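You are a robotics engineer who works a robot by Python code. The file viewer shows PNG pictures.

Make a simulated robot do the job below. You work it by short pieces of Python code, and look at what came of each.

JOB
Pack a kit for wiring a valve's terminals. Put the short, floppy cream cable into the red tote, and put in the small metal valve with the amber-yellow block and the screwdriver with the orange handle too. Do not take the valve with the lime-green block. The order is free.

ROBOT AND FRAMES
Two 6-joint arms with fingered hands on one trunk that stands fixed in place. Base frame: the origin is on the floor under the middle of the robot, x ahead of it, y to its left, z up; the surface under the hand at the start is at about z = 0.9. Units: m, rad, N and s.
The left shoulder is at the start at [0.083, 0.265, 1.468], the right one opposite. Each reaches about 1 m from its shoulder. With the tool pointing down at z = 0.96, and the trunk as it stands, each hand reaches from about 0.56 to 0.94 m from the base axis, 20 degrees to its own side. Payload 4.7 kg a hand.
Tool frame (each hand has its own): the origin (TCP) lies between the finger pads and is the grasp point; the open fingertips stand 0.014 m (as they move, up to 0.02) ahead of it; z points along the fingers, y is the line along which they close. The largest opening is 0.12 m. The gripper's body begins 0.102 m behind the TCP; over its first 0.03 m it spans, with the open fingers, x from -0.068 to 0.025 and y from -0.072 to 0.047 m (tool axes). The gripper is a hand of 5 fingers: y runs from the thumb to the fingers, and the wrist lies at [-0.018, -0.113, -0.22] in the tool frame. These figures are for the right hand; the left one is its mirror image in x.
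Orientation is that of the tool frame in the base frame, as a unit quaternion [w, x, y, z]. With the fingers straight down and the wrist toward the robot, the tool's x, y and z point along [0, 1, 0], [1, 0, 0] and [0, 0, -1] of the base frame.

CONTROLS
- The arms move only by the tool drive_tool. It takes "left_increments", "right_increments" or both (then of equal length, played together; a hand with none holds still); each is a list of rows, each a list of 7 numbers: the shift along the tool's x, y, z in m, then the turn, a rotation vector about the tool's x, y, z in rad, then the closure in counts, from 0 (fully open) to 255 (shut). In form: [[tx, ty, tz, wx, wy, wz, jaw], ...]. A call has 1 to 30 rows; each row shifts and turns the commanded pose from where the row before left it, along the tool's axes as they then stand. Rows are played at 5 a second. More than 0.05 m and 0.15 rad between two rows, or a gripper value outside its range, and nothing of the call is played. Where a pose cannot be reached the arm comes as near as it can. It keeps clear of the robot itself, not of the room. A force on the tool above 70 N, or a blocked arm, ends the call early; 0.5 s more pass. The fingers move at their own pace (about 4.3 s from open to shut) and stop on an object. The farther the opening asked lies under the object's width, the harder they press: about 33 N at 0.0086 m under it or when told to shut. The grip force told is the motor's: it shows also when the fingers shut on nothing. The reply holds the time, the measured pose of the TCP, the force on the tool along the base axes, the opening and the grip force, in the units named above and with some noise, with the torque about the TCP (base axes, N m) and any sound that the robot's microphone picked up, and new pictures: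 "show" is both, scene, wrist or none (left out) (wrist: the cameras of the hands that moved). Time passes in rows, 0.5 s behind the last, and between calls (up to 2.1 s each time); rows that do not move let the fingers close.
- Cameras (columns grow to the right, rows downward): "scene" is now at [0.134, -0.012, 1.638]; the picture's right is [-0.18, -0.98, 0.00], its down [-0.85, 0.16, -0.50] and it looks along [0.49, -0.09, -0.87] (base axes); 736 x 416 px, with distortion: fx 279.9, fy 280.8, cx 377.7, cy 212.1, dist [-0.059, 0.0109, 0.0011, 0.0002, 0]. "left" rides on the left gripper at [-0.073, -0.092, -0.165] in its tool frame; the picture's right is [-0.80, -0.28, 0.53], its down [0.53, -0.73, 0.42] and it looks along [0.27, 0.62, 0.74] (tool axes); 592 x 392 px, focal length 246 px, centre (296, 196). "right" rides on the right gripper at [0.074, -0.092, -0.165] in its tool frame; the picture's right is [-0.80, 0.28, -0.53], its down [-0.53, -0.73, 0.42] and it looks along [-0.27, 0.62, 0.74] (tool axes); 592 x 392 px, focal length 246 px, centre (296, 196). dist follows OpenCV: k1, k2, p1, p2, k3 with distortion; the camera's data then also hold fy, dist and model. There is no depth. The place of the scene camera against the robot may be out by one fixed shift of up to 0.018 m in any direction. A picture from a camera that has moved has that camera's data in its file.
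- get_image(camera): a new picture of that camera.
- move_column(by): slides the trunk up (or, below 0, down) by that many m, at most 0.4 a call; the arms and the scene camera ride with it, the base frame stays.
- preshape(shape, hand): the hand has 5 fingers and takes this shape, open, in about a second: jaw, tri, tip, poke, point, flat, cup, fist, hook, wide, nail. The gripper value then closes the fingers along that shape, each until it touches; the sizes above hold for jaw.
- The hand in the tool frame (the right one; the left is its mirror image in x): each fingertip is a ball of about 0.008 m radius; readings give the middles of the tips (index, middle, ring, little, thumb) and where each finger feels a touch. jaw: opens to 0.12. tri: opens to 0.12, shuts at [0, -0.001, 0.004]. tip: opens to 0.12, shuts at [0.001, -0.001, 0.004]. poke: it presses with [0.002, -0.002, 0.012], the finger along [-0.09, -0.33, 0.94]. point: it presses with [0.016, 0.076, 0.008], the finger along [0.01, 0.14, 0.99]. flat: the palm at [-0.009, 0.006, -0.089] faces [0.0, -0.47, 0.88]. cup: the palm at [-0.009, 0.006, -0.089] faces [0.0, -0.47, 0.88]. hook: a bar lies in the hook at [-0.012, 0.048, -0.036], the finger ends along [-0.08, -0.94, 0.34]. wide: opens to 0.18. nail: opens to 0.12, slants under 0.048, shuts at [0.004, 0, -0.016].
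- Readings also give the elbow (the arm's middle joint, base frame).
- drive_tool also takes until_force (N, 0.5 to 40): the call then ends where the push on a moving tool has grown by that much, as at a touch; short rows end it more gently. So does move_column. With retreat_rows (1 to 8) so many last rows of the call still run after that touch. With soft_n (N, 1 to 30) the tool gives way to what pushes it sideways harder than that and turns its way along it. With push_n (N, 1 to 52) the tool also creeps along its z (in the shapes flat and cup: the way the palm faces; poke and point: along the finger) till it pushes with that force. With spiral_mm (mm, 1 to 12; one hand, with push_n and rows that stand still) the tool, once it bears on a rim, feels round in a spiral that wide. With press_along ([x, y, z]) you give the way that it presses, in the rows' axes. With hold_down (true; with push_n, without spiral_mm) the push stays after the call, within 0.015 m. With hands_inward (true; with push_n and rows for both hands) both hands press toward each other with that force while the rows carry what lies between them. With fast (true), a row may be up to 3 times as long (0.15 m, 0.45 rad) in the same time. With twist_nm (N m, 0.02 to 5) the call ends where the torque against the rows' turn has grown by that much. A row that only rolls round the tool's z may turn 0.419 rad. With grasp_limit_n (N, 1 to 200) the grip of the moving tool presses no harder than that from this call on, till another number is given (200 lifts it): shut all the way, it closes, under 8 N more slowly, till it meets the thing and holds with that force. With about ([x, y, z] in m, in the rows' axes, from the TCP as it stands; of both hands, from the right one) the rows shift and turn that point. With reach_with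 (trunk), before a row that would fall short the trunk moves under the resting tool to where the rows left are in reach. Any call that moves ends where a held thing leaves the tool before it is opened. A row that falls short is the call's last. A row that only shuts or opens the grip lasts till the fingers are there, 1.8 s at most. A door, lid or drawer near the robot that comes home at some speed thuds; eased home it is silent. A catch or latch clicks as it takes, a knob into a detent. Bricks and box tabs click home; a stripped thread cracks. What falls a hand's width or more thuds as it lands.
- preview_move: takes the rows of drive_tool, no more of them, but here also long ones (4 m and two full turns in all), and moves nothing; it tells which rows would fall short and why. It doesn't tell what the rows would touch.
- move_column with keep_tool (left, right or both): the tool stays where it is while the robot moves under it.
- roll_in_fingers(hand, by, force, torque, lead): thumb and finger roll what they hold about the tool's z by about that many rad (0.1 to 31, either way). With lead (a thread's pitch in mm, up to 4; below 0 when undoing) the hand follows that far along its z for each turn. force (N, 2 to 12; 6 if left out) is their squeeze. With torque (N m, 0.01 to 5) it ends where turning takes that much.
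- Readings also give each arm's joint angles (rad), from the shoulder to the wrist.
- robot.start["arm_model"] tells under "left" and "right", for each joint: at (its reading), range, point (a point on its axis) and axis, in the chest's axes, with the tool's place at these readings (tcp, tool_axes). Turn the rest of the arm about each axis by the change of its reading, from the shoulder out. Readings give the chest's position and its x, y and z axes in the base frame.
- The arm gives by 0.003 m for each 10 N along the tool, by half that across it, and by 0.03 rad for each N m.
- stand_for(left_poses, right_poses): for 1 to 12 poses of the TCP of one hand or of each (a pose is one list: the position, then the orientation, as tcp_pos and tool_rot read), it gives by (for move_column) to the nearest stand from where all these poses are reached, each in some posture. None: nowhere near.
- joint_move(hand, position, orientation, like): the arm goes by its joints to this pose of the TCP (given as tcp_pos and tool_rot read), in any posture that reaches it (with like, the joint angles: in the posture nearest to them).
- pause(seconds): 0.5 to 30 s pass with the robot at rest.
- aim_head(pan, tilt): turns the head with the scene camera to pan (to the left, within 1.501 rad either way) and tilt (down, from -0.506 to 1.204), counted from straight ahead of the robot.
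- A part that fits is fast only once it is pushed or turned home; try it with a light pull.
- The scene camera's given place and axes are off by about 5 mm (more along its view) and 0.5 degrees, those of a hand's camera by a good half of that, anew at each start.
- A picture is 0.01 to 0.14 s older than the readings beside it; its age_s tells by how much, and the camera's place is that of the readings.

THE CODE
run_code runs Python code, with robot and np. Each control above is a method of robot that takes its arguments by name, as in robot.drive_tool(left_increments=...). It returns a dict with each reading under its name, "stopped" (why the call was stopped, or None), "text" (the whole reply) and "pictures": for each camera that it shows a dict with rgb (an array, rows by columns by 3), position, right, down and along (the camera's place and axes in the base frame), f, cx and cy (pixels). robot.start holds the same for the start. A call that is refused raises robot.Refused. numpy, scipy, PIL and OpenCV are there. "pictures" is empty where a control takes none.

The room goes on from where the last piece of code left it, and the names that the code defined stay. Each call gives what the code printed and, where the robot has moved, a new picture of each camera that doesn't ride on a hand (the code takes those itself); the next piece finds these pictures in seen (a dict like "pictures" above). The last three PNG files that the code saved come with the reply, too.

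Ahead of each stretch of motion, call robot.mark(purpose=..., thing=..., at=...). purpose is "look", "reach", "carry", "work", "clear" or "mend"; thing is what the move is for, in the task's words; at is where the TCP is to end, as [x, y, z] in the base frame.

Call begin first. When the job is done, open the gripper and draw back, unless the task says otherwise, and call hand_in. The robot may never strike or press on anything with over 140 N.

Request:
begin()

```text
The code runs in /workdir/runs/start0.
time_s: 0.0
left_tcp_pos: [0.6282, 0.3294, 1.2469]
left_tool_rot: [0.001, 0.707, 0.707, -0.001]
left_force: [-0.1, 0.2, -0.1]
left_moment: [-0.03, -0.03, -0.03]
left_width: 0.1196
left_gripper_force: 0.1
left_shape: jaw
left_fingertips: [[-0.0076, 0.068, 0.0038], [0.0131, 0.0678, 0.0046], [0.0326, 0.0684, -0.0008], [0.0506, 0.0668, -0.0221], [0.0002, -0.0695, 0.0025]]
left_joint angles: [0.644, 0.578, 0.0, 2.124, 0.579, -2.018, 0.469]
left_elbow: [0.3561, 0.4699, 1.2041]
right_tcp_pos: [0.7217, -0.1067, 1.2476]
right_tool_rot: [0.0, 0.707, 0.707, 0.0]
right_force: [-0.4, 0.5, -0.2]
right_moment: [-0.02, -0.03, 0.02]
right_width: 0.1195
right_gripper_force: 0.0
right_shape: jaw
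right_fingertips: [[0.0073, 0.0679, 0.0041], [-0.0132, 0.0671, 0.0052], [-0.0335, 0.0691, 0.0002], [-0.0511, 0.0667, -0.0216], [-0.0001, -0.0695, 0.0029]]
right_joint angles: [0.883, -0.042, 0.0, 1.765, -0.105, -1.969, 0.216]
right_elbow: [0.4225, -0.1965, 1.2083]
trunk travel left (down, up): [-0.94, 0.0]
chest position: [0.0069, 0.0022, 1.4629]
chest axes: [[1.0, 0.0, -0.0047], [0.0, 1.0, -0.0012], [0.0047, 0.0012, 1.0]]
head pan, tilt: [-0.183, 1.045]
at 0 s; pictures: scene
```

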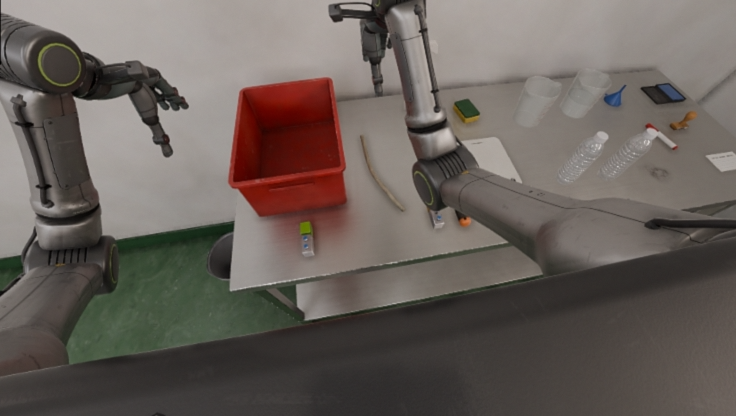

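```python
from PIL import Image
import cv2
print(robot.start.keys())
print(robot.start['arm_model'])
P={}
for c in ['scene','left','right']:
    r=robot.get_image(camera=c)
    p=r['pictures'][c]; P[c]=p
    print(c,{k:v for k,v in p.items() if k!='rgb'})
    Image.fromarray(p['rgb']).resize((p['rgb'].shape[1]*2,p['rgb'].shape[0]*2),Image.LANCZOS).save(c+'.png')
```

```text
dict_keys(['stopped', 'text', 'time_s', 'left_tcp_pos', 'left_tool_rot', 'left_force', 'left_moment', 'left_width', 'left_gripper_force', 'left_shape', 'left_fingertips', 'left_joint angles', 'left_elbow', 'right_tcp_pos', 'right_tool_rot', 'right_force', 'right_moment', 'right_width', 'right_gripper_force', 'right_shape', 'right_fingertips', 'right_joint angles', 'right_elbow', 'trunk travel left (down, up)', 'chest position', 'chest axes', 'head pan, tilt', 'pictures', 'arm_model'])
{'left': {'at': [0.64438, 0.57753, 0.0, 2.12319, 0.57927, -2.01778, 0.46967], 'range': [[-1.15192, 2.96706], [-0.40143, 2.56563], [0.0, 0.0], [0.03491, 2.51327], [-2.86234, 2.86234], [-2.00713, 2.00713], [-3.00197, 3.00197]], 'point': [[0.0631, 0.1895, 0.0009], [0.0765, 0.2637, 0.0053], [0.1509, 0.3264, -0.078], [0.3502, 0.467, -0.2536], [0.4188, 0.4349, -0.1748], [0.5016, 0.3442, 0.0098], [0.5351, 0.3442, -0.0338]], 'axis': [[0.0014, -0.955, -0.2967], [0.7967, -0.1782, 0.5775], [0.0, 0.0, 0.0], [0.1669, -0.8534, -0.4937], [-0.3734, 0.4087, -0.8328], [-0.3598, -0.8913, -0.2761], [-0.6096, 0.0005, 0.7927]], 'slides': [False, False, False, False, False, False, False], 'tcp': [0.6171, 0.3263, -0.2094], 'tool_axes': [[0.0011, 1.0, 0.0002], [1.0, -0.0012, 0.0098], [0.0098, 0.0002, -1.0]]}, 'right': {'at': [0.88366, -0.04136, 0.0, 1.76418, -0.10437, -1.96943, 0.21555], 'range': [[-1.15192, 2.96706], [-0.40143, 2.56563], [0.0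, 0.0], [0.03491, 2.51327], [-2.86234, 2.86234], [-2.00713, 2.00713], [-3.00197, 3.00197]], 'point': [[0.0631, -0.1931, 0.0004], [0.0803, -0.2662, 0.0082], [0.174, -0.2478, -0.0771], [0.4131, -0.1974, -0.2523], [0.4902, -0.171, -0.1795], [0.5962, -0.1276, 0.0103], [0.6297, -0.1275, -0.0333]], 'axis': [[-0.0014, -0.9557, 0.2943], [-0.6308, -0.2276, -0.7419], [0.0, 0.0, 0.0], [0.2585, -0.9631, 0.0756], [0.4783, 0.1956, 0.8561], [0.1697, -0.9771, 0.1285], [0.6084, 0.0013, -0.7936]], 'slides': [False, False, False, False, False, False, False], 'tcp': [0.7115, -0.1094, -0.209], 'tool_axes': [[0.0001, 1.0, 0.0017], [1.0, -0.0001, 0.0083], [0.0083, 0.0017, -1.0]]}}
scene {'position': array([ 0.134, -0.012,  1.638]), 'right': array([-0.1814, -0.9834,  0.0021]), 'down': array([-0.8531,  0.1564, -0.4977]), 'along': array([ 0.4891, -0.0921, -0.8673]), 'f': 279.9, 'cx': 377.7, 'cy': 212.1, 'fy': 280.8, 'dist': array([-0.059 ,  0.0109,  0.0011,  0.0002,  0.    ]), 'model': 'radial', 'age_s': 0.026}
left {'position': array([0.5375, 0.2565, 1.4122]), 'right': array([-0.2817, -0.8043, -0.5232]), 'down': array([-0.7313,  0.533 , -0.4255]), 'along': array([ 0.6211,  0.2628, -0.7384]), 'f': 245.6, 'cx': 296.0, 'cy': 196.0, 'age_s': 0.028}
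right {'position': array([ 0.6317, -0.0319,  1.4138]), 'right': array([ 0.2788, -0.804 ,  0.5253]), 'down': array([-0.7344, -0.5309, -0.4229]), 'along': array([ 0.6189, -0.2679, -0.7384]), 'f': 245.6, 'cx': 296.0, 'cy': 196.0, 'age_s': 0.048}
at 0 s; pictures: scene.png, left.png, right.png
```

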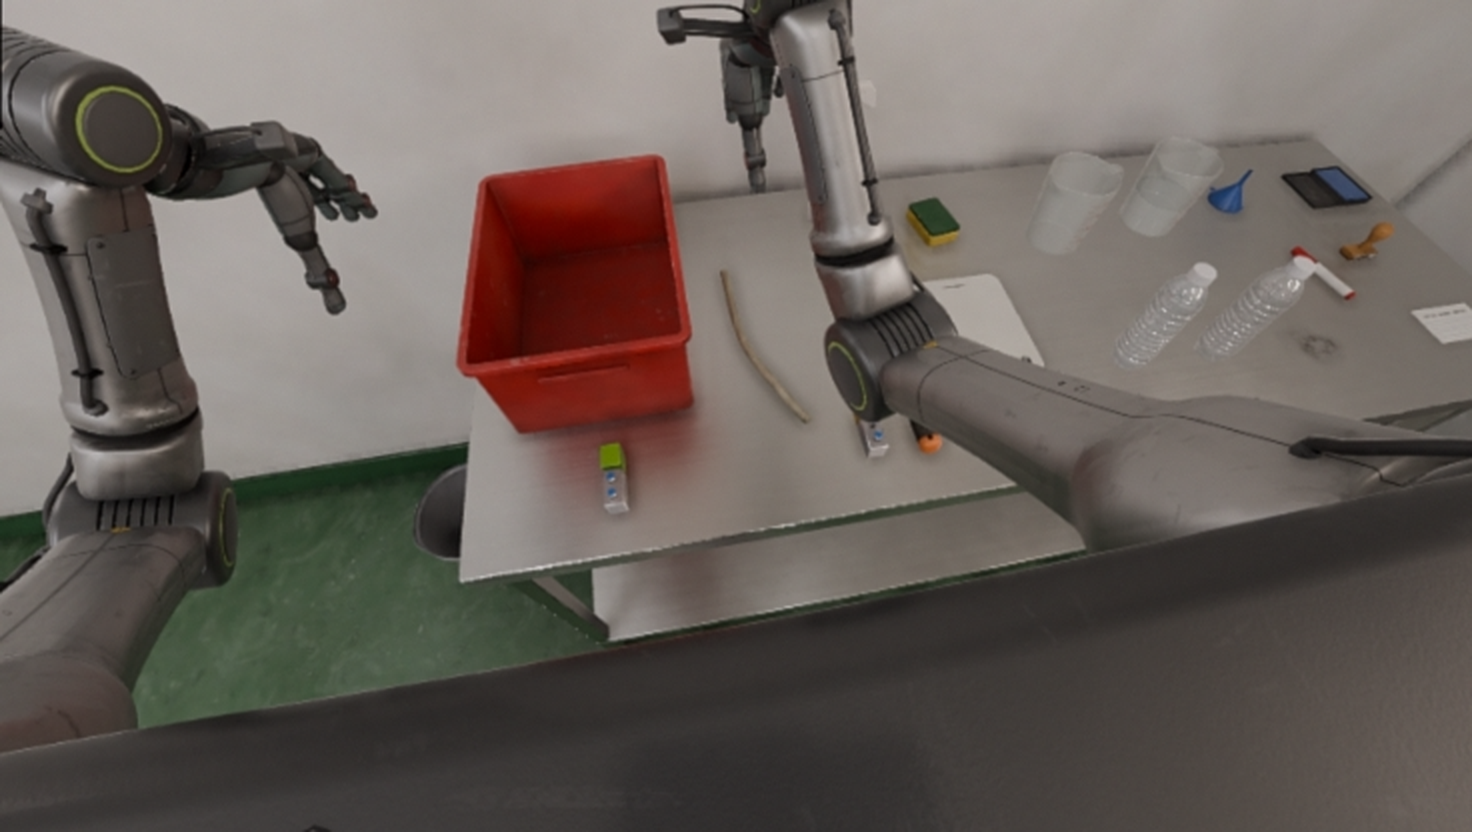

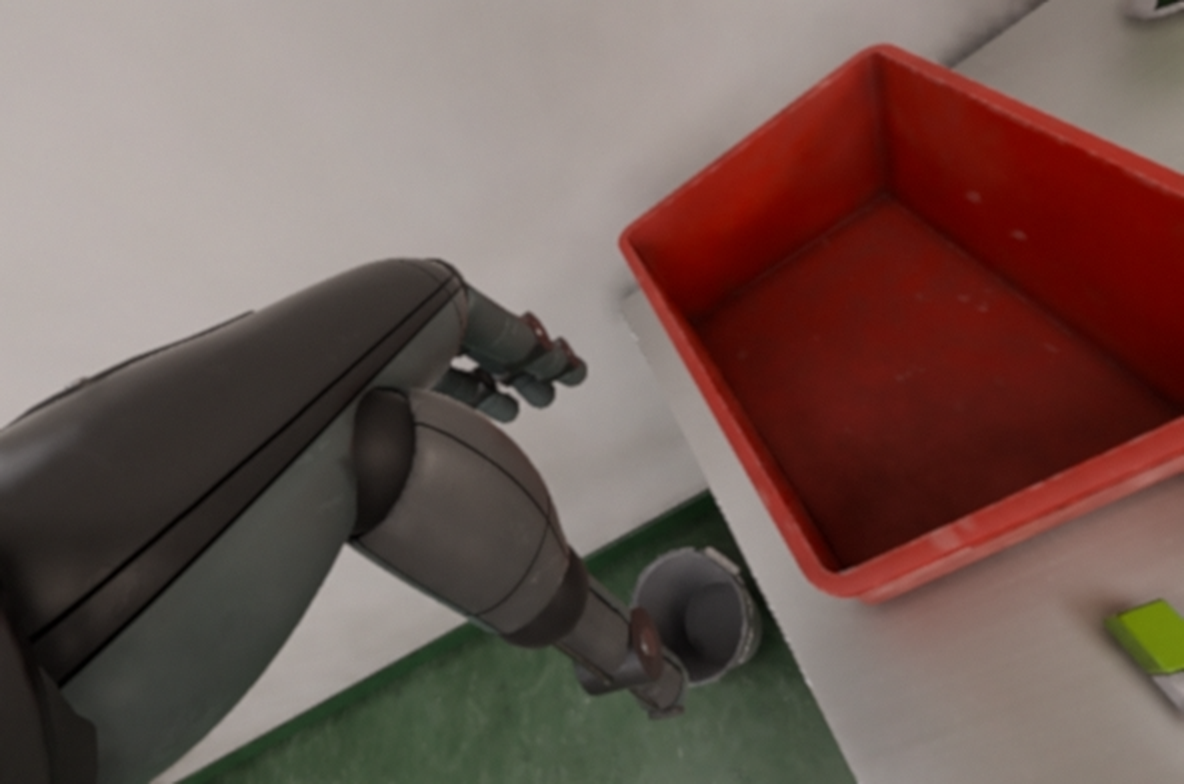

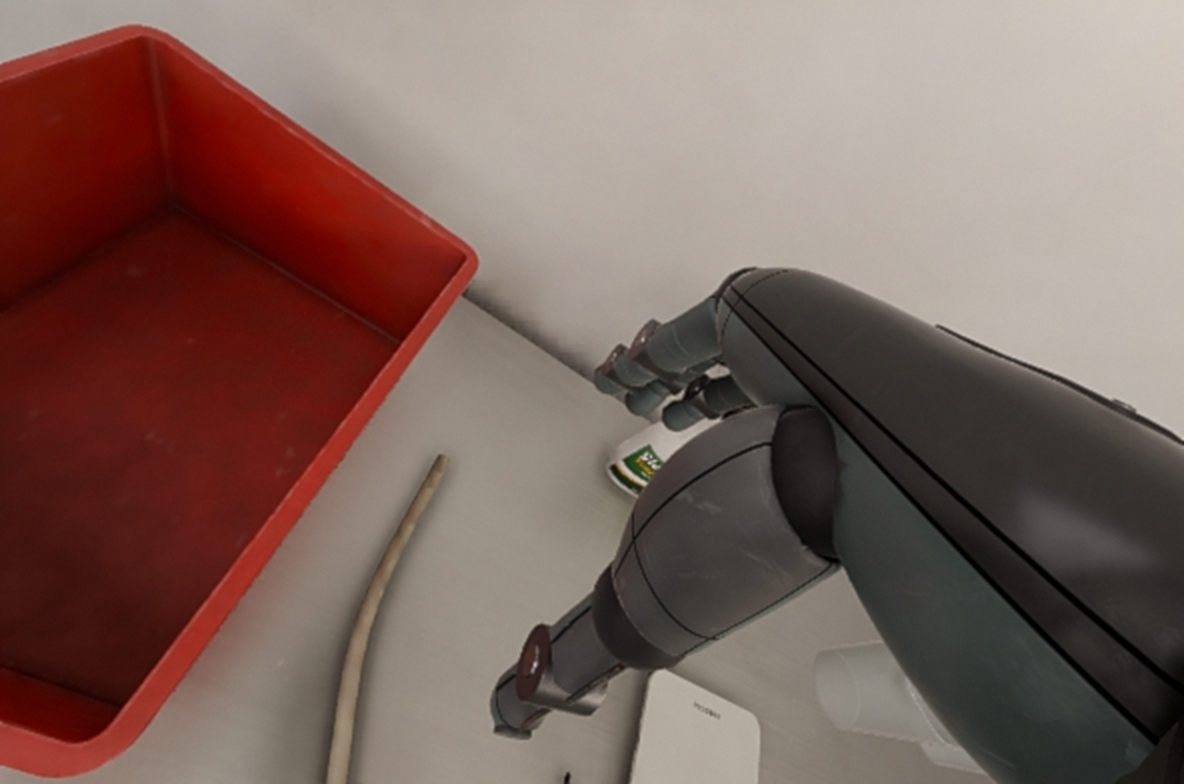

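```python
from scipy.spatial.transform import Rotation as Rot, Slerp
np.set_printoptions(precision=4,suppress=True)
def ray(p,u,v):
    if 'dist' in p:
        K=np.array([[p['f'],0,p['cx']],[0,p['fy'],p['cy']],[0,0,1]])
        x,y=cv2.undistortPoints(np.array([[[u,v]]],float),K,np.array(p['dist']))[0,0]
    else:
        x,y=(u-p['cx'])/p['f'],(v-p['cy'])/p['f']
    d=x*np.array(p['right'])+y*np.array(p['down'])+np.array(p['along'])
    return np.array(p['position']),d/np.linalg.norm(d)
def onz(p,u,v,z):
    o,d=ray(p,u,v); return o+d*(z-o[2])/d[2]
def tri(*obs):
    A=np.zeros((3,3));b=np.zeros(3);rs=[]
    for p,u,v in obs:
        o,d=ray(p,u,v);M=np.eye(3)-np.outer(d,d);A+=M;b+=M@o;rs.append((o,M))
    X=np.linalg.solve(A,b)
    return X,[round(float(np.linalg.norm(M@(X-o))),4) for o,M in rs]
def proj(p,X):
    X=np.atleast_2d(X)-np.array(p['position'])
    c=np.stack([X@np.array(p['right']),X@np.array(p['down']),X@np.array(p['along'])],1)
    if 'dist' in p:
        K=np.array([[p['f'],0,p['cx']],[0,p['fy'],p['cy']],[0,0,1]])
        return cv2.projectPoints(c,np.zeros(3),np.zeros(3),K,np.array(p['dist']))[0][:,0]
    return np.stack([p['cx']+p['f']*c[:,0]/c[:,2],p['cy']+p['f']*c[:,1]/c[:,2]],1)
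from PIL import ImageDraw
def crop(p,box,s,name,grid=10,pts=None):
    im=Image.fromarray(p['rgb']).crop(box).resize(((box[2]-box[0])*s,(box[3]-box[1])*s),Image.BICUBIC)
    d=ImageDraw.Draw(im)
    if grid:
        for u in range(-(-box[0]//grid)*grid,box[2],grid):
            x=(u-box[0]+.5)*s; d.line([x,0,x,6],fill=(255,255,0)); d.text((x+1,6),str(u),fill=(255,255,0))
        for v in range(-(-box[1]//grid)*grid,box[3],grid):
            y=(v-box[1]+.5)*s; d.line([0,y,6,y],fill=(255,255,0)); d.text((8,y-5),str(v),fill=(255,255,0))
    if pts is not None:
        for u,v in pts:
            x=(u-box[0]+.5)*s;y=(v-box[1]+.5)*s; d.ellipse([x-2,y-2,x+2,y+2],outline=(0,255,255))
    im.save(name)
S,L,R=P['scene'],P['left'],P['right']
print('rim FR',tri((S,330,79),(L,441,23),(R,237,129)))
print('rim FL',tri((S,241,90),(L,311,120),(R,70,14)))
print('rim NL',tri((S,230,185),(L,415,295)))
print('rim NR',tri((S,344,169),(R,42,384)))
print('floor FL',tri((S,263,131),(L,346,162),(R,87,103)))
print('cable far end',tri((S,361.5,135.5),(R,221,228)))
for z in (0.9,):
  for n,uv in dict(cfar=(361.5,135.5),cmid=(372,172),cnear=(403,210),lime=(306,230),val=(438,222),sd=(465,221),tNL=(259,217),tNR=(346,203),edge=(230,290),edge2=(505,243)).items():
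    print(n,onz(S,*uv,z))
crop(S,(340,120,500,250),7,'a.png')
crop(S,(280,205,340,265),12,'b.png')
```

```text
rim FR (array([ 0.9677, -0.0049,  1.0786]), [0.0049, 0.0016, 0.0043])
rim FL (array([0.9601, 0.2781, 1.085 ]), [0.006, 0.0037, 0.0028])
rim NL (array([0.5943, 0.2798, 1.0736]), [0.0027, 0.0027])
rim NR (array([ 0.5838, -0.005 ,  1.0852]), [0.0053, 0.0053])
floor FL (array([0.9589, 0.269 , 0.9092]), [0.0067, 0.0048, 0.0038])
cable far end (array([ 0.8621, -0.0846,  0.9124]), [0.0046, 0.0046])
cfar [ 0.8748 -0.0905  0.9   ]
cmid [ 0.7039 -0.0995  0.9   ]
cnear [ 0.5435 -0.1677  0.9   ]
lime [0.5288 0.1281 0.9   ]
val [ 0.4843 -0.2615  0.9   ]
sd [ 0.4728 -0.3428  0.9   ]
tNL [0.5986 0.2676 0.9   ]
tNR [0.5998 0.0004 0.9   ]
edge [0.3868 0.3403 0.9   ]
edge2 [ 0.3828 -0.4344  0.9   ]
at 0 s; pictures: a.png, b.png
```

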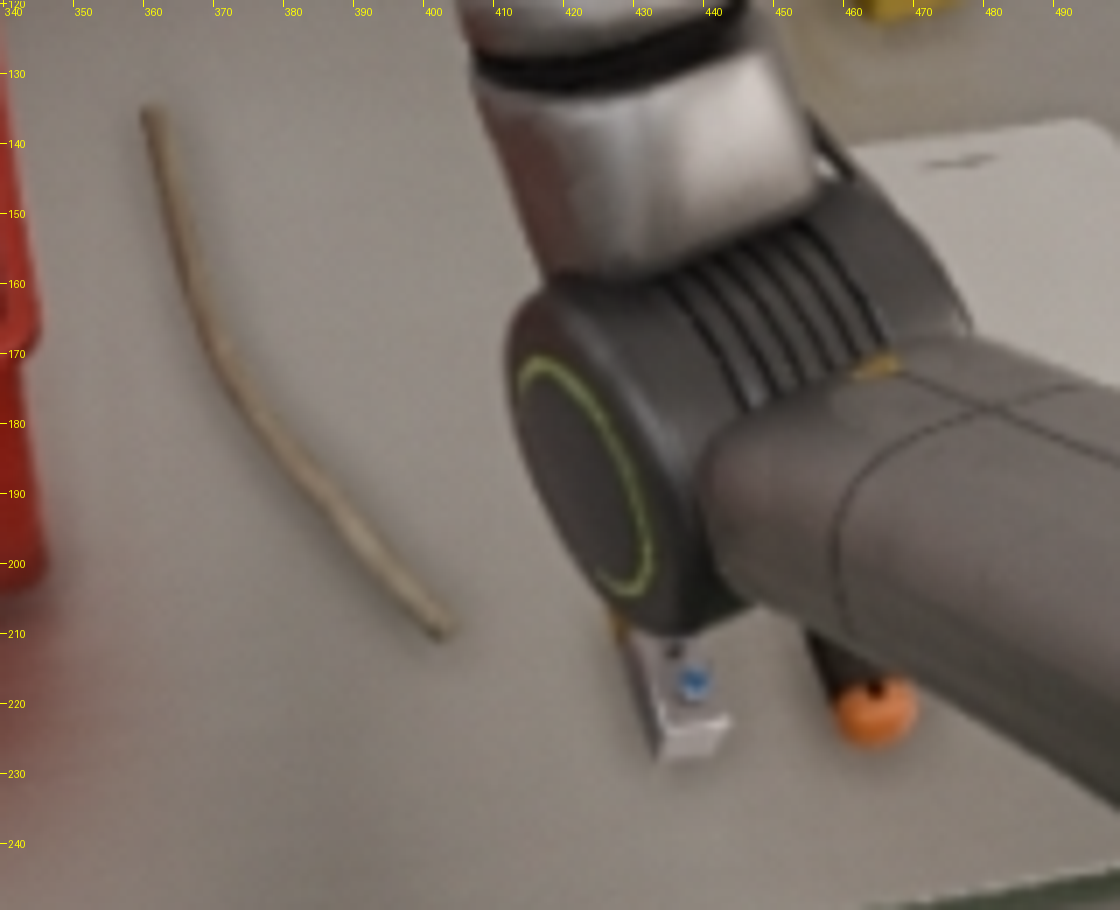

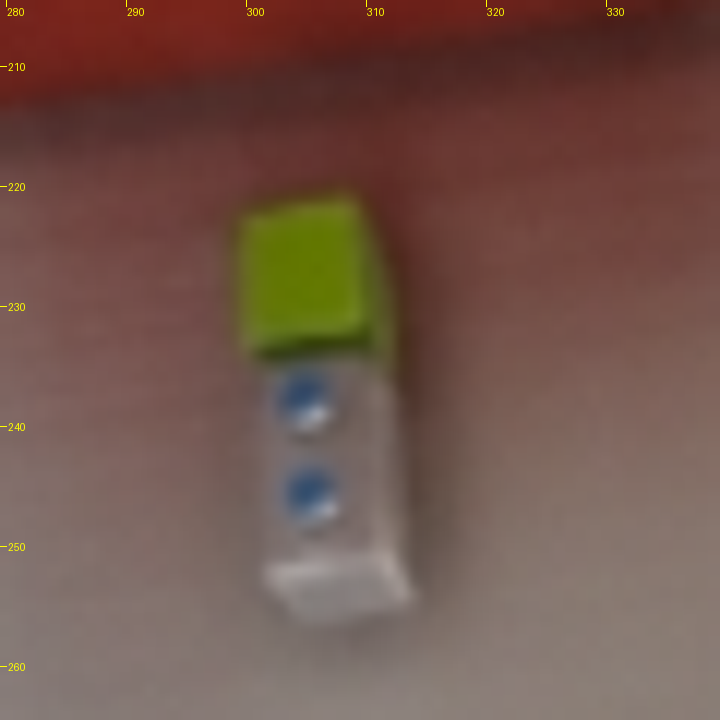

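```python
from scipy.optimize import least_squares
AM=robot.start['arm_model']
st=robot.start
def q2R(q): return Rot.from_quat([q[1],q[2],q[3],q[0]]).as_matrix()
def R2q(M):
    q=Rot.from_matrix(M).as_quat(); return [float(q[3]),float(q[0]),float(q[1]),float(q[2])]
CP=np.array(st['chest position']); CA=np.array(st['chest axes']).T
def fk(q,h='right'):
    m=AM[h]; Rm=np.eye(3); t=np.zeros(3); pts=[]
    for i in range(7):
        a=np.array(m['axis'][i]);p=np.array(m['point'][i])
        pts.append(CP+CA@(Rm@p+t))
        if np.linalg.norm(a)<.5: continue
        Ri=Rot.from_rotvec(a/np.linalg.norm(a)*(q[i]-m['at'][i])).as_matrix()
        t=Rm@(p-Ri@p)+t; Rm=Rm@Ri
    return CP+CA@(Rm@np.array(m['tcp'])+t), CA@Rm@np.array(m['tool_axes']).T, np.array(pts)
def ik(pos,M,q0,h='right'):
    idx=[0,1,3,4,5,6]; rg=np.array(AM[h]['range'])[idx]
    def full(x):
        q=np.zeros(7);q[idx]=x;return q
    def f(x):
        p,Mm,_=fk(full(x),h); return np.r_[p-pos,0.3*Rot.from_matrix(Mm@M.T).as_rotvec()]
    s=least_squares(f,np.clip(np.array(q0)[idx],rg[:,0]+1e-4,rg[:,1]-1e-4),bounds=(rg[:,0],rg[:,1]))
    return full(s.x),np.linalg.norm(s.fun)
def down(yaw_deg,tx=0,ty=0):
    a=np.radians(yaw_deg); y=np.array([np.cos(a),np.sin(a),0]); z=np.array([0,0,-1.]); 
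    return np.stack([np.cross(y,z),y,z],1)@Rot.from_rotvec(np.radians([tx,ty,0])).as_matrix()
q0=st['right_joint angles']; print(fk(q0)[0])
for name,pos,yaw in [('cable',[.70,-.1,.915],104),('cable90',[.70,-.1,.915],90),('cable up',[.70,-.1,1.28],100),('over',[.77,.15,1.28],90),('in',[.77,.15,.95],90),('in',[.77,.15,.95],60),('in',[.77,.15,.95],30),('in',[.8,.12,.93],45),('in',[.72,.15,.93],70),('valve',[.51,-.25,.92],90),('valve up',[.51,-.25,1.15],90),('sd',[.52,-.34,.92],85),('sdup',[.52,-.34,1.15],85)]:
    q,e=ik(np.array(pos),down(yaw),q0); pts=fk(q)[2]
    print(name,yaw,round(e,4),q.round(2),'elbow',pts[3].round(3),'wr',pts[5].round(3))
# trace cable in scene
cs=[(361.3,135),(363,144),(366,156),(369.5,166),(374,175),(380,183),(387,191),(395,201),(403,210)]
C=np.array([onz(S,u,v,.907) for u,v in cs]);print(C,np.r_[0,np.cumsum(np.linalg.norm(np.diff(C,axis=0),axis=1))])
crop(R,(140,215,320,392),5,'a.png',pts=proj(R,C))
```

```text
[ 0.7173 -0.1073  1.2506]
cable 104 0.0 [ 0.88  0.08  0.    0.58  0.8  -1.51 -1.74] elbow [ 0.429 -0.247  1.214] wr [ 0.745 -0.206  1.135]
cable90 90 0.0 [ 0.76  0.08  0.    0.83  0.78 -1.46 -1.46] elbow [ 0.395 -0.258  1.174] wr [ 0.718 -0.213  1.135]
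cable up 100 0.017 [ 1.09  0.23  0.    1.24  1.11 -2.01 -1.  ] elbow [ 0.482 -0.284  1.303] wr [ 0.74  -0.216  1.492]
over 90 0.0001 [ 1.64 -0.08  0.    0.17  0.89 -1.41 -1.16] elbow [ 0.486 -0.092  1.495] wr [0.788 0.036 1.5  ]
in 90 0.0503 [ 1.19 -0.19  0.    0.17  0.77 -0.98 -1.43] elbow [ 0.453 -0.104  1.312] wr [0.729 0.017 1.185]
in 60 0.0126 [ 1.17 -0.22  0.    0.17  0.58 -0.74 -0.88] elbow [ 0.444 -0.092  1.305] wr [0.715 0.038 1.173]
in 30 0.0 [ 1.01 -0.3   0.    0.48 -0.03 -0.78 -0.02] elbow [ 0.404 -0.079  1.25 ] wr [0.681 0.078 1.17 ]
in 45 0.0176 [ 1.14 -0.21  0.    0.17  0.42 -0.61 -0.57] elbow [ 0.443 -0.102  1.294] wr [0.713 0.02  1.154]
in 70 0.0 [ 1.03 -0.24  0.    0.38  0.55 -0.92 -1.01] elbow [ 0.42  -0.1    1.256] wr [0.698 0.037 1.15 ]
valve 90 0.0 [ 0.24  0.29  0.    1.64  0.96 -1.75 -1.32] elbow [ 0.208 -0.384  1.074] wr [ 0.528 -0.363  1.14 ]
valve up 90 0.0 [ 0.48  0.51  0.    2.    1.35 -1.97 -0.73] elbow [ 0.302 -0.454  1.151] wr [ 0.528 -0.363  1.37 ]
sd 85 0.0 [ 0.23  0.48  0.    1.55  1.13 -1.64 -1.33] elbow [ 0.202 -0.459  1.103] wr [ 0.528 -0.455  1.14 ]
sdup 85 0.0 [ 0.42  0.75  0.    1.91  1.49 -1.8  -0.82] elbow [ 0.264 -0.543  1.197] wr [ 0.528 -0.455  1.37 ]
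[[ 0.8703 -0.0894  0.907 ]
 [ 0.8261 -0.0887  0.907 ]
 [ 0.7698 -0.0903  0.907 ]
 [ 0.7248 -0.0948  0.907 ]
 [ 0.6852 -0.103   0.907 ]
 [ 0.6503 -0.1163  0.907 ]
 [ 0.6161 -0.1323  0.907 ]
 [ 0.5753 -0.1492  0.907 ]
 [ 0.5396 -0.1663  0.907 ]] [0.     0.0442 0.1006 0.1458 0.1862 0.2236 0.2614 0.3055 0.345 ]
at 0 s; pictures: a.png
```

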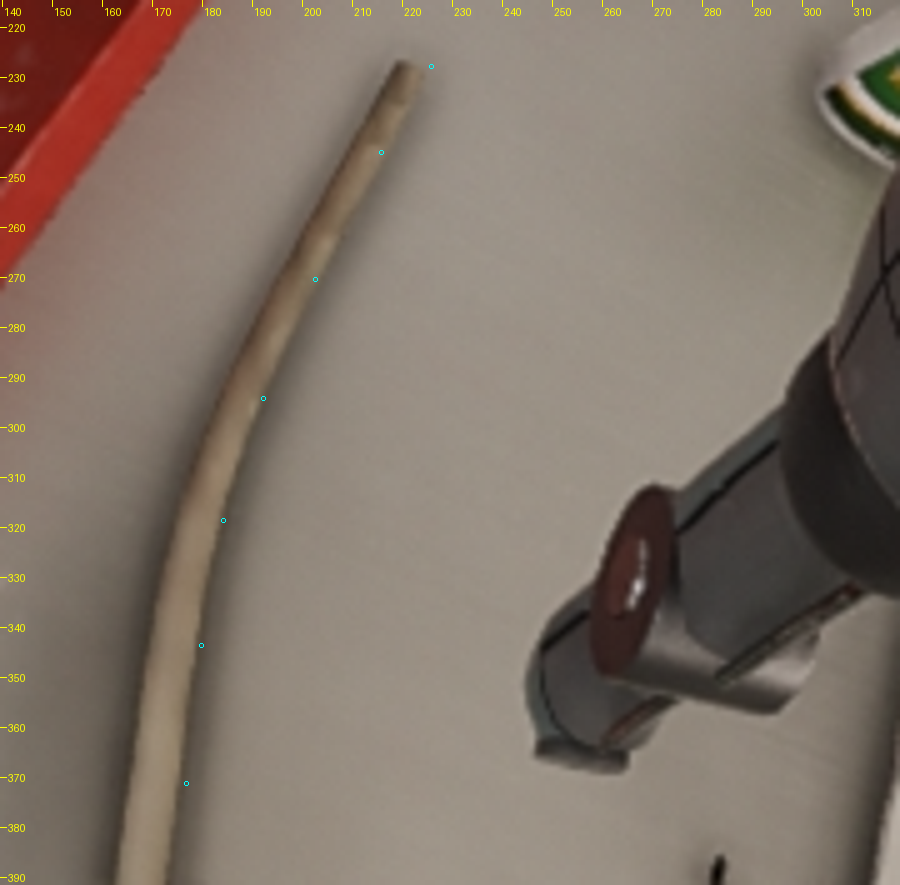

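```python
from scipy.interpolate import PchipInterpolator
last=robot.start; JAW=0
def pose(r=None):
    r=r or last; return np.array(r['right_tcp_pos']),q2R(r['right_tool_rot'])
def cnt(w): return float(np.clip(255*(1-w/0.12),0,255))
def plan(wps,jaw=None,v=0.035,w=0.12,jaw_frac=0.6,ease=True,nmin=2):
    p0,M0=pose(); Ps=np.array([p0]+[np.array(a,float) for a,b in wps]); Ms=Rot.from_matrix([M0]+[b for a,b in wps])
    seg=[max(np.linalg.norm(Ps[i+1]-Ps[i])/v,(Ms[i].inv()*Ms[i+1]).magnitude()/w,1e-3) for i in range(len(wps))]
    T=np.r_[0,np.cumsum(seg)]; fp=PchipInterpolator(T,Ps); fr=Slerp(T,Ms)
    n=max(nmin,int(np.ceil(T[-1]))+(2 if ease else 0))
    while True:
        wt=np.ones(n)
        if ease and n>=5: wt[[0,-1]]=.35; wt[[1,-2]]=.7
        s=np.clip(np.cumsum(wt)/wt.sum()*T[-1],0,T[-1])
        rows=[];p,M=p0,M0;path=[]
        for i,t in enumerate(s):
            pn,Mn=fp(t),fr(t).as_matrix()
            j=JAW if jaw is None else JAW+(jaw-JAW)*min(1,(i+1)/max(1,n*jaw_frac))
            rows.append([*map(float,M.T@(pn-p)),*map(float,Rot.from_matrix(M.T@Mn).as_rotvec()),float(round(j))]);p,M=pn,Mn;path.append((p,M))
        a=np.array(rows)
        if np.linalg.norm(a[:,:3],axis=1).max()<.049 and np.linalg.norm(a[:,3:6],axis=1).max()<.148: return rows,path
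        n+=1
def rep(r):
    print('\n'.join(l for l in r['text'].split('\n') if not l.startswith(('left_','chest axes','head','trunk'))))
def drive(rows,quiet=False,**kw):
    global last,JAW
    for i in range(0,len(rows),30):
        last=robot.drive_tool(right_increments=rows[i:i+30],**kw); JAW=rows[i:i+30][-1][6]
        if last['stopped']: break
    if not quiet or last['stopped']: rep(last)
    return last
def pic(c='right',s=2,name=None):
    p=robot.get_image(camera=c)['pictures'][c]
    Image.fromarray(p['rgb']).resize((p['rgb'].shape[1]*s,p['rgb'].shape[0]*s),Image.LANCZOS).save(name or c+'.png'); return p
print('bottle base',onz(R,305,235,.91),onz(R,318,248,.9))
print('sd tip',onz(R,284,386,.905))
print('cable R',[onz(R,*uv,.907).round(3) for uv in [(222,227),(201,266),(183,304),(174,340),(170,365),(168,390)]])
rows,path=plan([([.70,-.112,1.12],down(80)),([.695,-.098,1.0],down(104))],jaw=cnt(.04))
print(len(rows)); print(robot.preview_move(right_increments=rows)['text'])
```

```text
bottle base [ 0.9601 -0.2764  0.91  ] [ 0.953  -0.3295  0.9   ]
sd tip [ 0.649 -0.33   0.905]
cable R [array([ 0.868, -0.081,  0.907]), array([ 0.776, -0.084,  0.907]), array([ 0.705, -0.089,  0.907]), array([ 0.652, -0.105,  0.907]), array([ 0.62 , -0.118,  0.907]), array([ 0.592, -0.133,  0.907])]
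18
every row is in reach
right fingertips at the last pose, as now bent (base frame): [[0.672, -0.034, 0.996], [0.691, -0.029, 0.995], [0.71, -0.024, 1.0], [0.728, -0.021, 1.022], [0.712, -0.166, 0.997]]
at 0 s; pictures: scene
```

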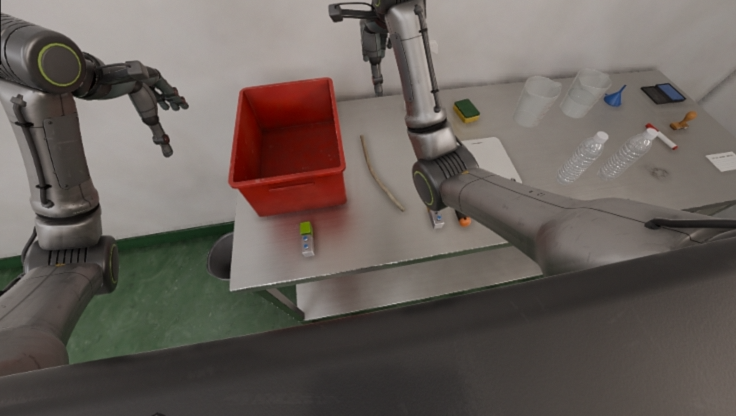

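```python
robot.mark(purpose='reach',thing='short, floppy cream cable',at=[.695,-.093,.915])
r=drive(rows)
R1=pic('right'); S1=pic('scene')
```

```text
time_s: 4.2
right_tcp_pos: [0.6953, -0.0981, 1.0005]
right_tool_rot: [-0.001, -0.124, 0.992, -0.002]
right_force: [-0.4, -0.7, -0.4]
right_moment: [-0.03, 0.0, 0.0]
right_width: 0.0397
right_gripper_force: 0.1
right_shape: jaw
right_fingertips: [[0.0074, 0.0277, 0.0054], [-0.0127, 0.0283, 0.0041], [-0.0343, 0.0291, 0.0001], [-0.0506, 0.0315, -0.0153], [-0.0004, -0.0286, 0.0042]]
right_joint angles: [0.815, 0.093, 0.0, 0.986, 0.812, -1.761, -1.508]
right_elbow: [0.4141, -0.2557, 1.1935]
right joints allow a turn about the tool's z of: [1.571, -0.524]
chest position: [0.0069, 0.0019, 1.4629]
at 4 s; pictures: scene, right.png, scene.png
```

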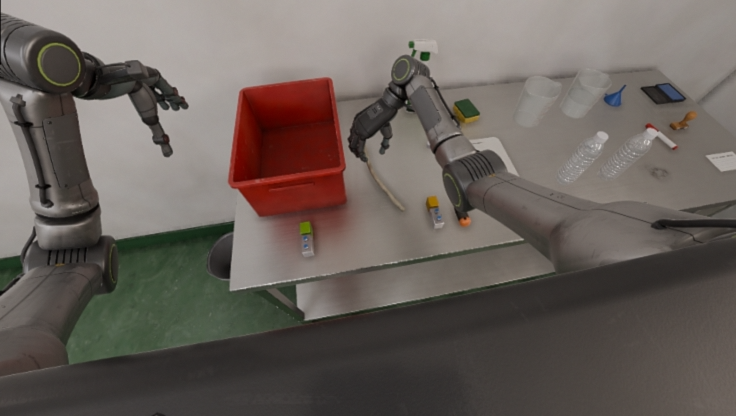

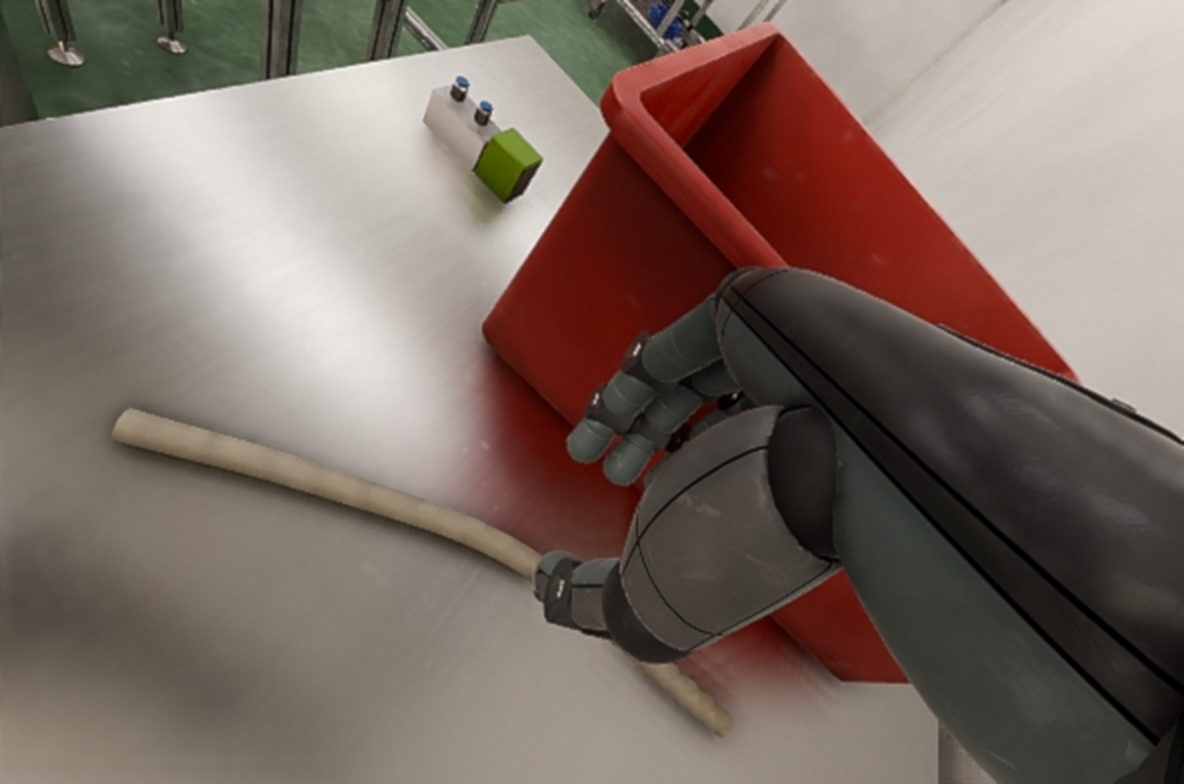

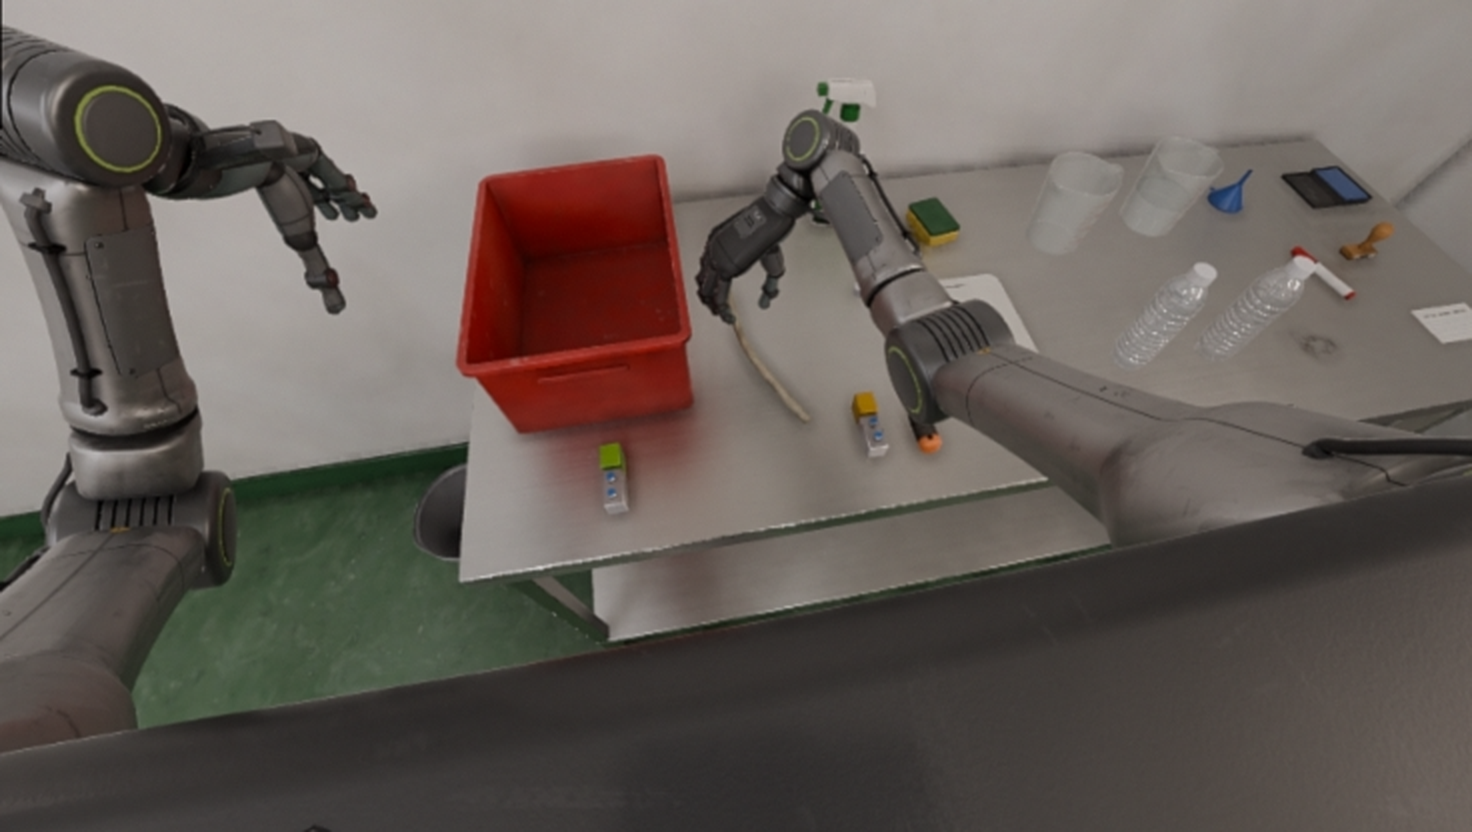

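```python
print('far',tri((R,221.5,227),(R1,363,366)),tri((S,361.3,135),(R1,363,366)))
print('near',tri((S,403,210),(R1,60,212)))
for z in (.907,):
  C1=np.array([onz(R1,u,v,z) for u,v in [(60,212),(100,223),(150,236),(200,252),(235,265),(262,280),(330,336),(363,366)]]);print(C1,np.r_[0,np.cumsum(np.linalg.norm(np.diff(C1,axis=0),axis=1))])
print('lime port1',tri((S,305.3,245.8),(R1,230.5,40.5)),'port2',tri((S,304.8,238),(R1,242.5,52.5)))
print('lime top corners',tri((S,299.5,222),(R1,271,79.5)),tri((S,309,221),(R1,262,84)))
print('tote NR bottom',tri((S,346,203),(R1,241,167)))
crop(R1,(200,25,290,110),10,'a.png')
crop(S1,(410,185,480,240),14,'b.png')
crop(R1,(180,220,380,380),5,'c.png',pts=proj(R1,np.array([[.695,-.093,.907],[.695,-.098,.907]])))
```

```text
far (array([ 0.8756, -0.0843,  0.8987]), [0.0051, 0.0051]) (array([ 0.8741, -0.0896,  0.9049]), [0.0012, 0.0012])
near (array([ 0.5389, -0.1672,  0.9077]), [0.0012, 0.0012])
[[ 0.5382 -0.1682  0.907 ]
 [ 0.5638 -0.1554  0.907 ]
 [ 0.5995 -0.1367  0.907 ]
 [ 0.6432 -0.1172  0.907 ]
 [ 0.6792 -0.1031  0.907 ]
 [ 0.7129 -0.0953  0.907 ]
 [ 0.8177 -0.0901  0.907 ]
 [ 0.8738 -0.0899  0.907 ]] [0.     0.0287 0.069  0.1168 0.1555 0.19   0.295  0.3511]
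lime port1 (array([0.4573, 0.1238, 0.945 ]), [0.0005, 0.0005]) port2 (array([0.4808, 0.1241, 0.9451]), [0.0002, 0.0002])
lime top corners (array([0.5343, 0.1364, 0.9408]), [0.0013, 0.0013]) (array([0.5338, 0.1103, 0.9406]), [0.0001, 0.0001])
tote NR bottom (array([0.601 , 0.0014, 0.9001]), [0.0014, 0.0014])
at 4 s; pictures: a.png, b.png, c.png
```

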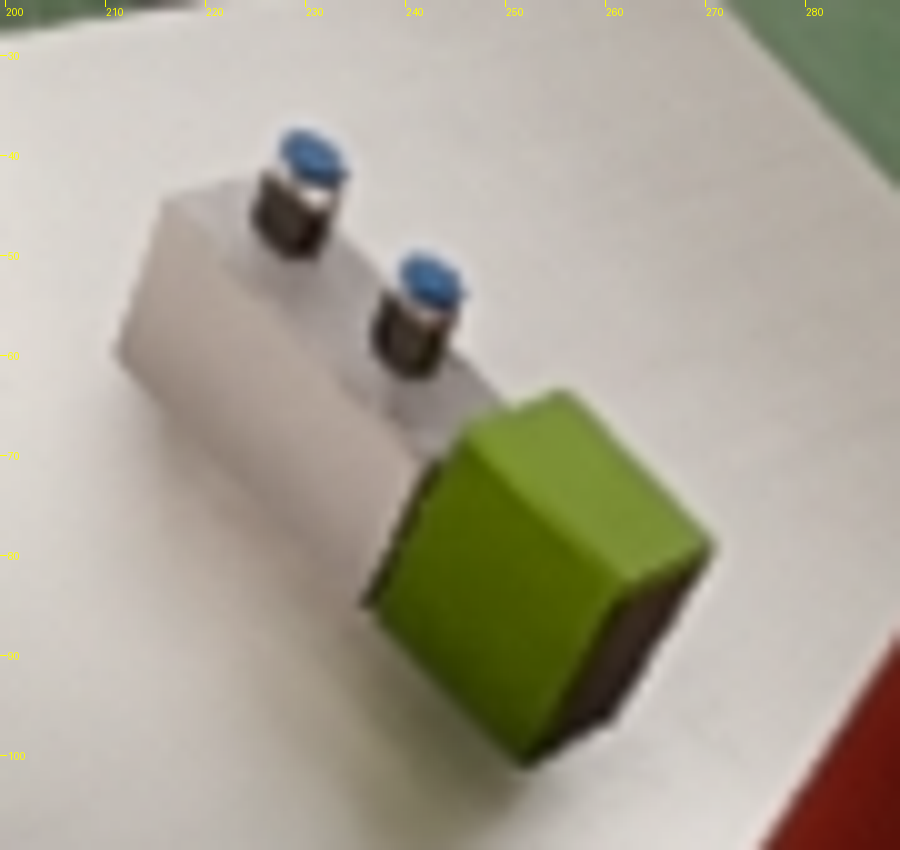

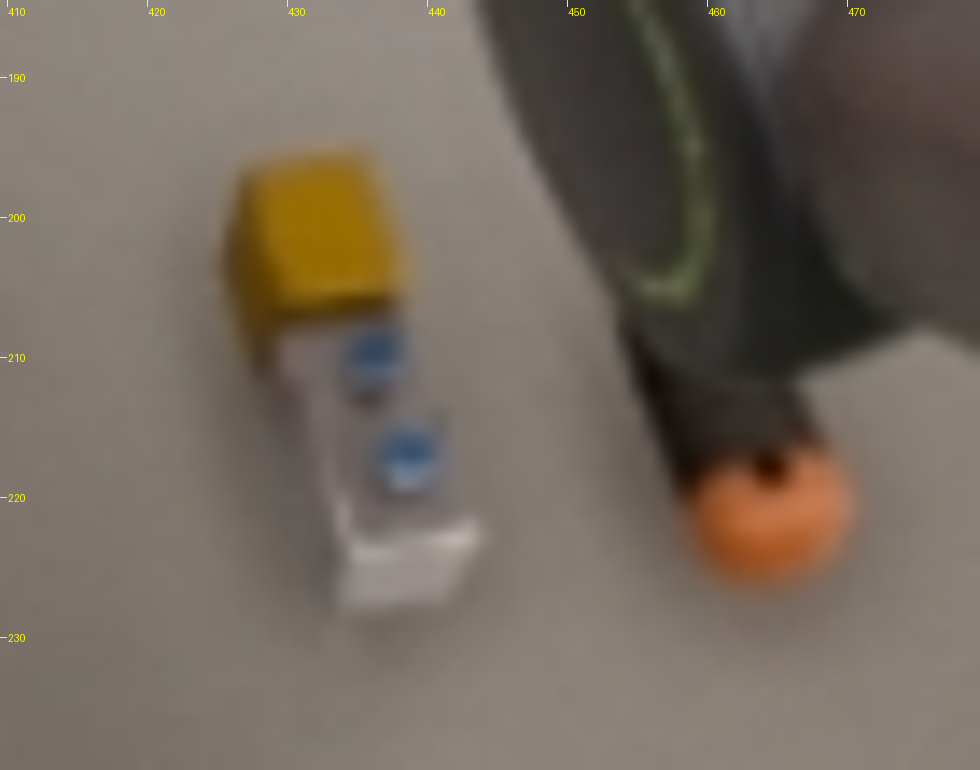

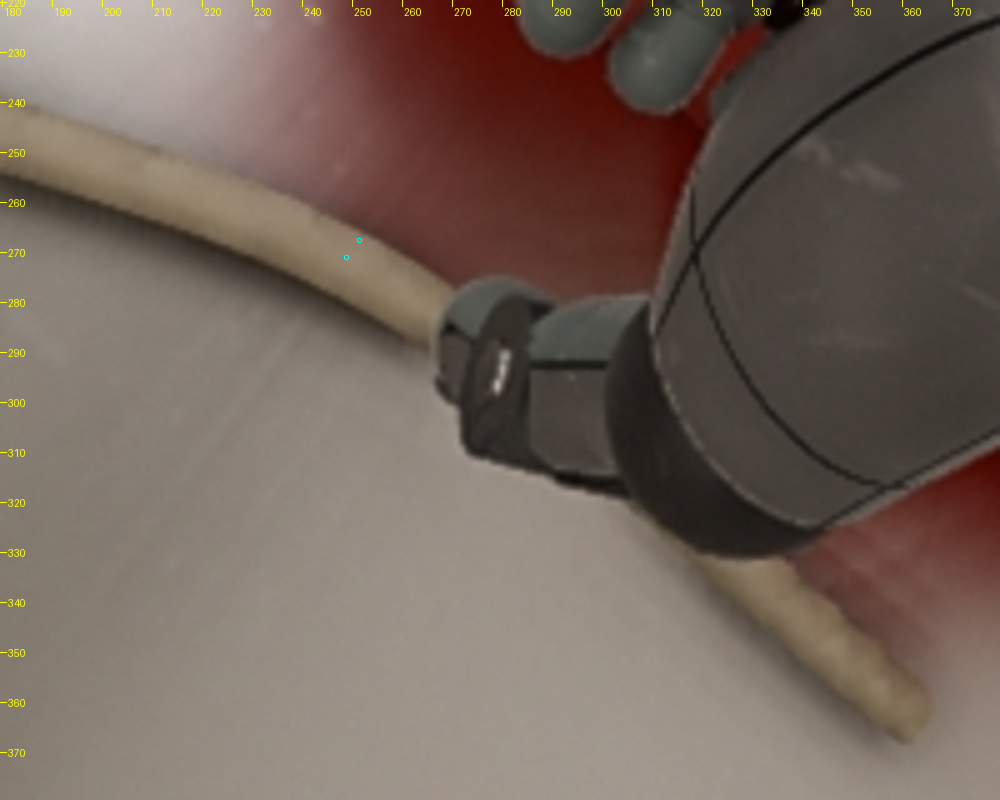

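```python
robot.mark(purpose='reach',thing='short, floppy cream cable',at=[.697,-.098,.914])
rows,_=plan([([.697,-.098,.925],down(104))],v=.025)
drive(rows,quiet=True)
rows,_=plan([([.697,-.098,.909],down(104))],v=.002,ease=False)
r=drive(rows,until_force=2.5)
R2=pic('right')
```

```text
time_s: 8.8
right_tcp_pos: [0.6955, -0.098, 0.915]
right_tool_rot: [-0.001, -0.124, 0.992, 0.001]
right_force: [0.4, 0.3, 0.0]
right_moment: [0.02, -0.01, 0.02]
right_width: 0.0398
right_gripper_force: 0.1
right_shape: jaw
right_fingertips: [[0.0074, 0.0277, 0.0054], [-0.0127, 0.0283, 0.0041], [-0.0343, 0.0291, 0.0001], [-0.0506, 0.0315, -0.0153], [-0.0004, -0.0286, 0.0042]]
right_joint angles: [0.834, 0.077, 0.0, 0.688, 0.792, -1.557, -1.698]
right_elbow: [0.415, -0.2507, 1.1962]
right joints allow a turn about the tool's z of: [1.571, -0.175]
chest position: [0.0078, 0.0014, 1.4608]
stopped in row 8 (right hand): the force on the tool changed by as much as was asked; the commanded pose now lies on the row's line, as far along as the tool got
at 9 s; pictures: scene, right.png
```

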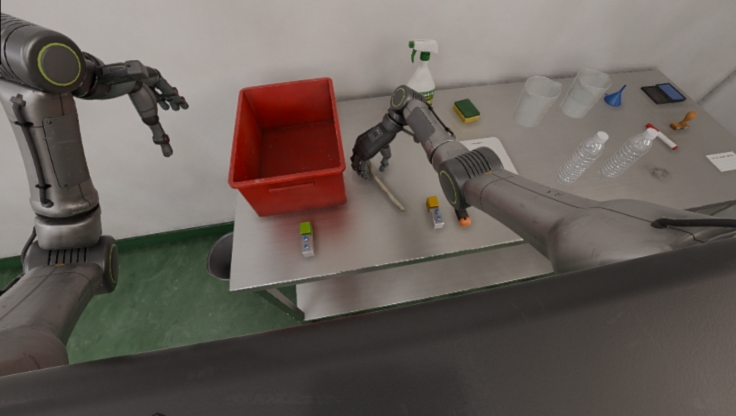

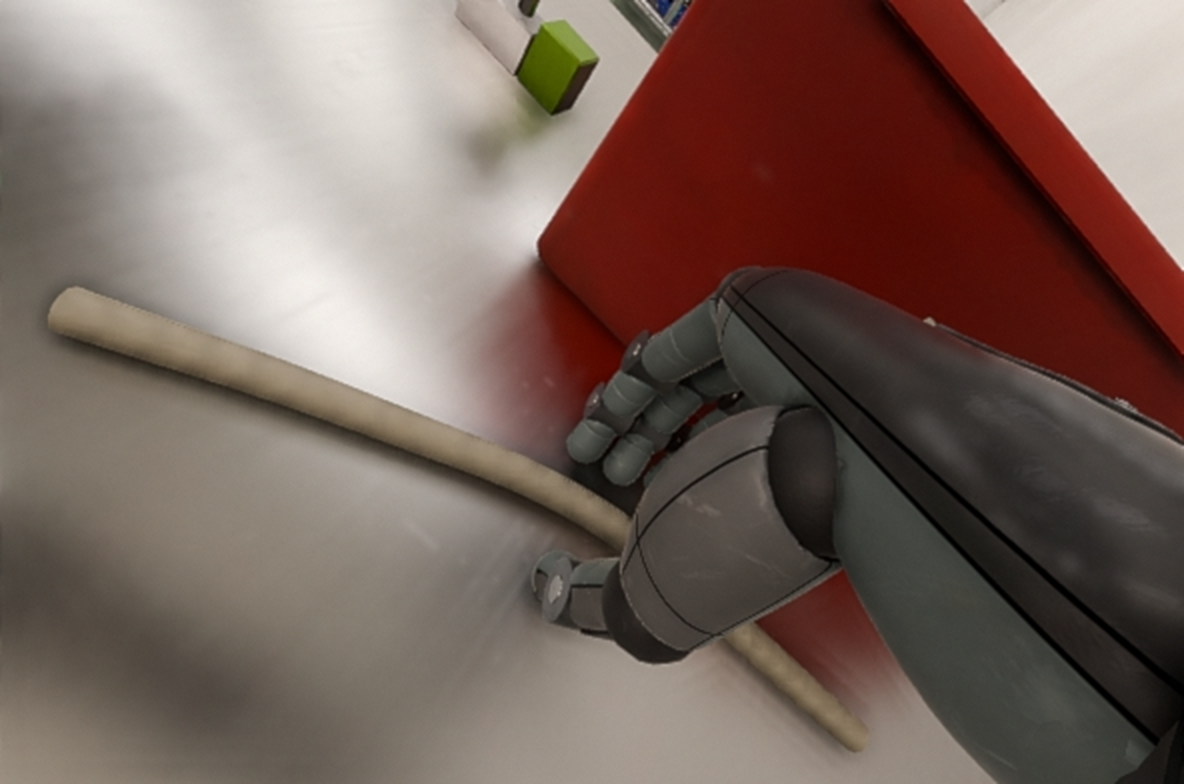

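```python
r=drive([[0,0,0.0007,0,0,0,cnt(.03)],[0,0,0,0,0,0,255],[0,0,0,0,0,0,255]],grasp_limit_n=15)
R3=pic('right')
```

```text
time_s: 12.2
right_tcp_pos: [0.6971, -0.0989, 0.9154]
right_tool_rot: [0.0, -0.124, 0.992, 0.0]
right_force: [-1.1, -0.8, 5.5]
right_mean force: [0.04, -1.0, 3.82]
right_moment: [-0.01, 0.03, -0.01]
right_width: 0.0103
right_gripper_force: 14.7
right_shape: jaw
right_fingertips: [[0.0075, 0.0115, 0.0024], [-0.0143, 0.0067, 0.0049], [-0.0331, 0.0062, -0.0004], [-0.0506, 0.0083, -0.0145], [-0.0007, -0.0192, 0.0033]]
right_joint angles: [0.836, 0.077, 0.0, 0.684, 0.791, -1.555, -1.7]
right_elbow: [0.416, -0.2486, 1.1967]
right joints allow a turn about the tool's z of: [1.571, -0.175]
chest position: [0.0074, 0.0023, 1.4631]
at 12 s; pictures: scene, right.png
```

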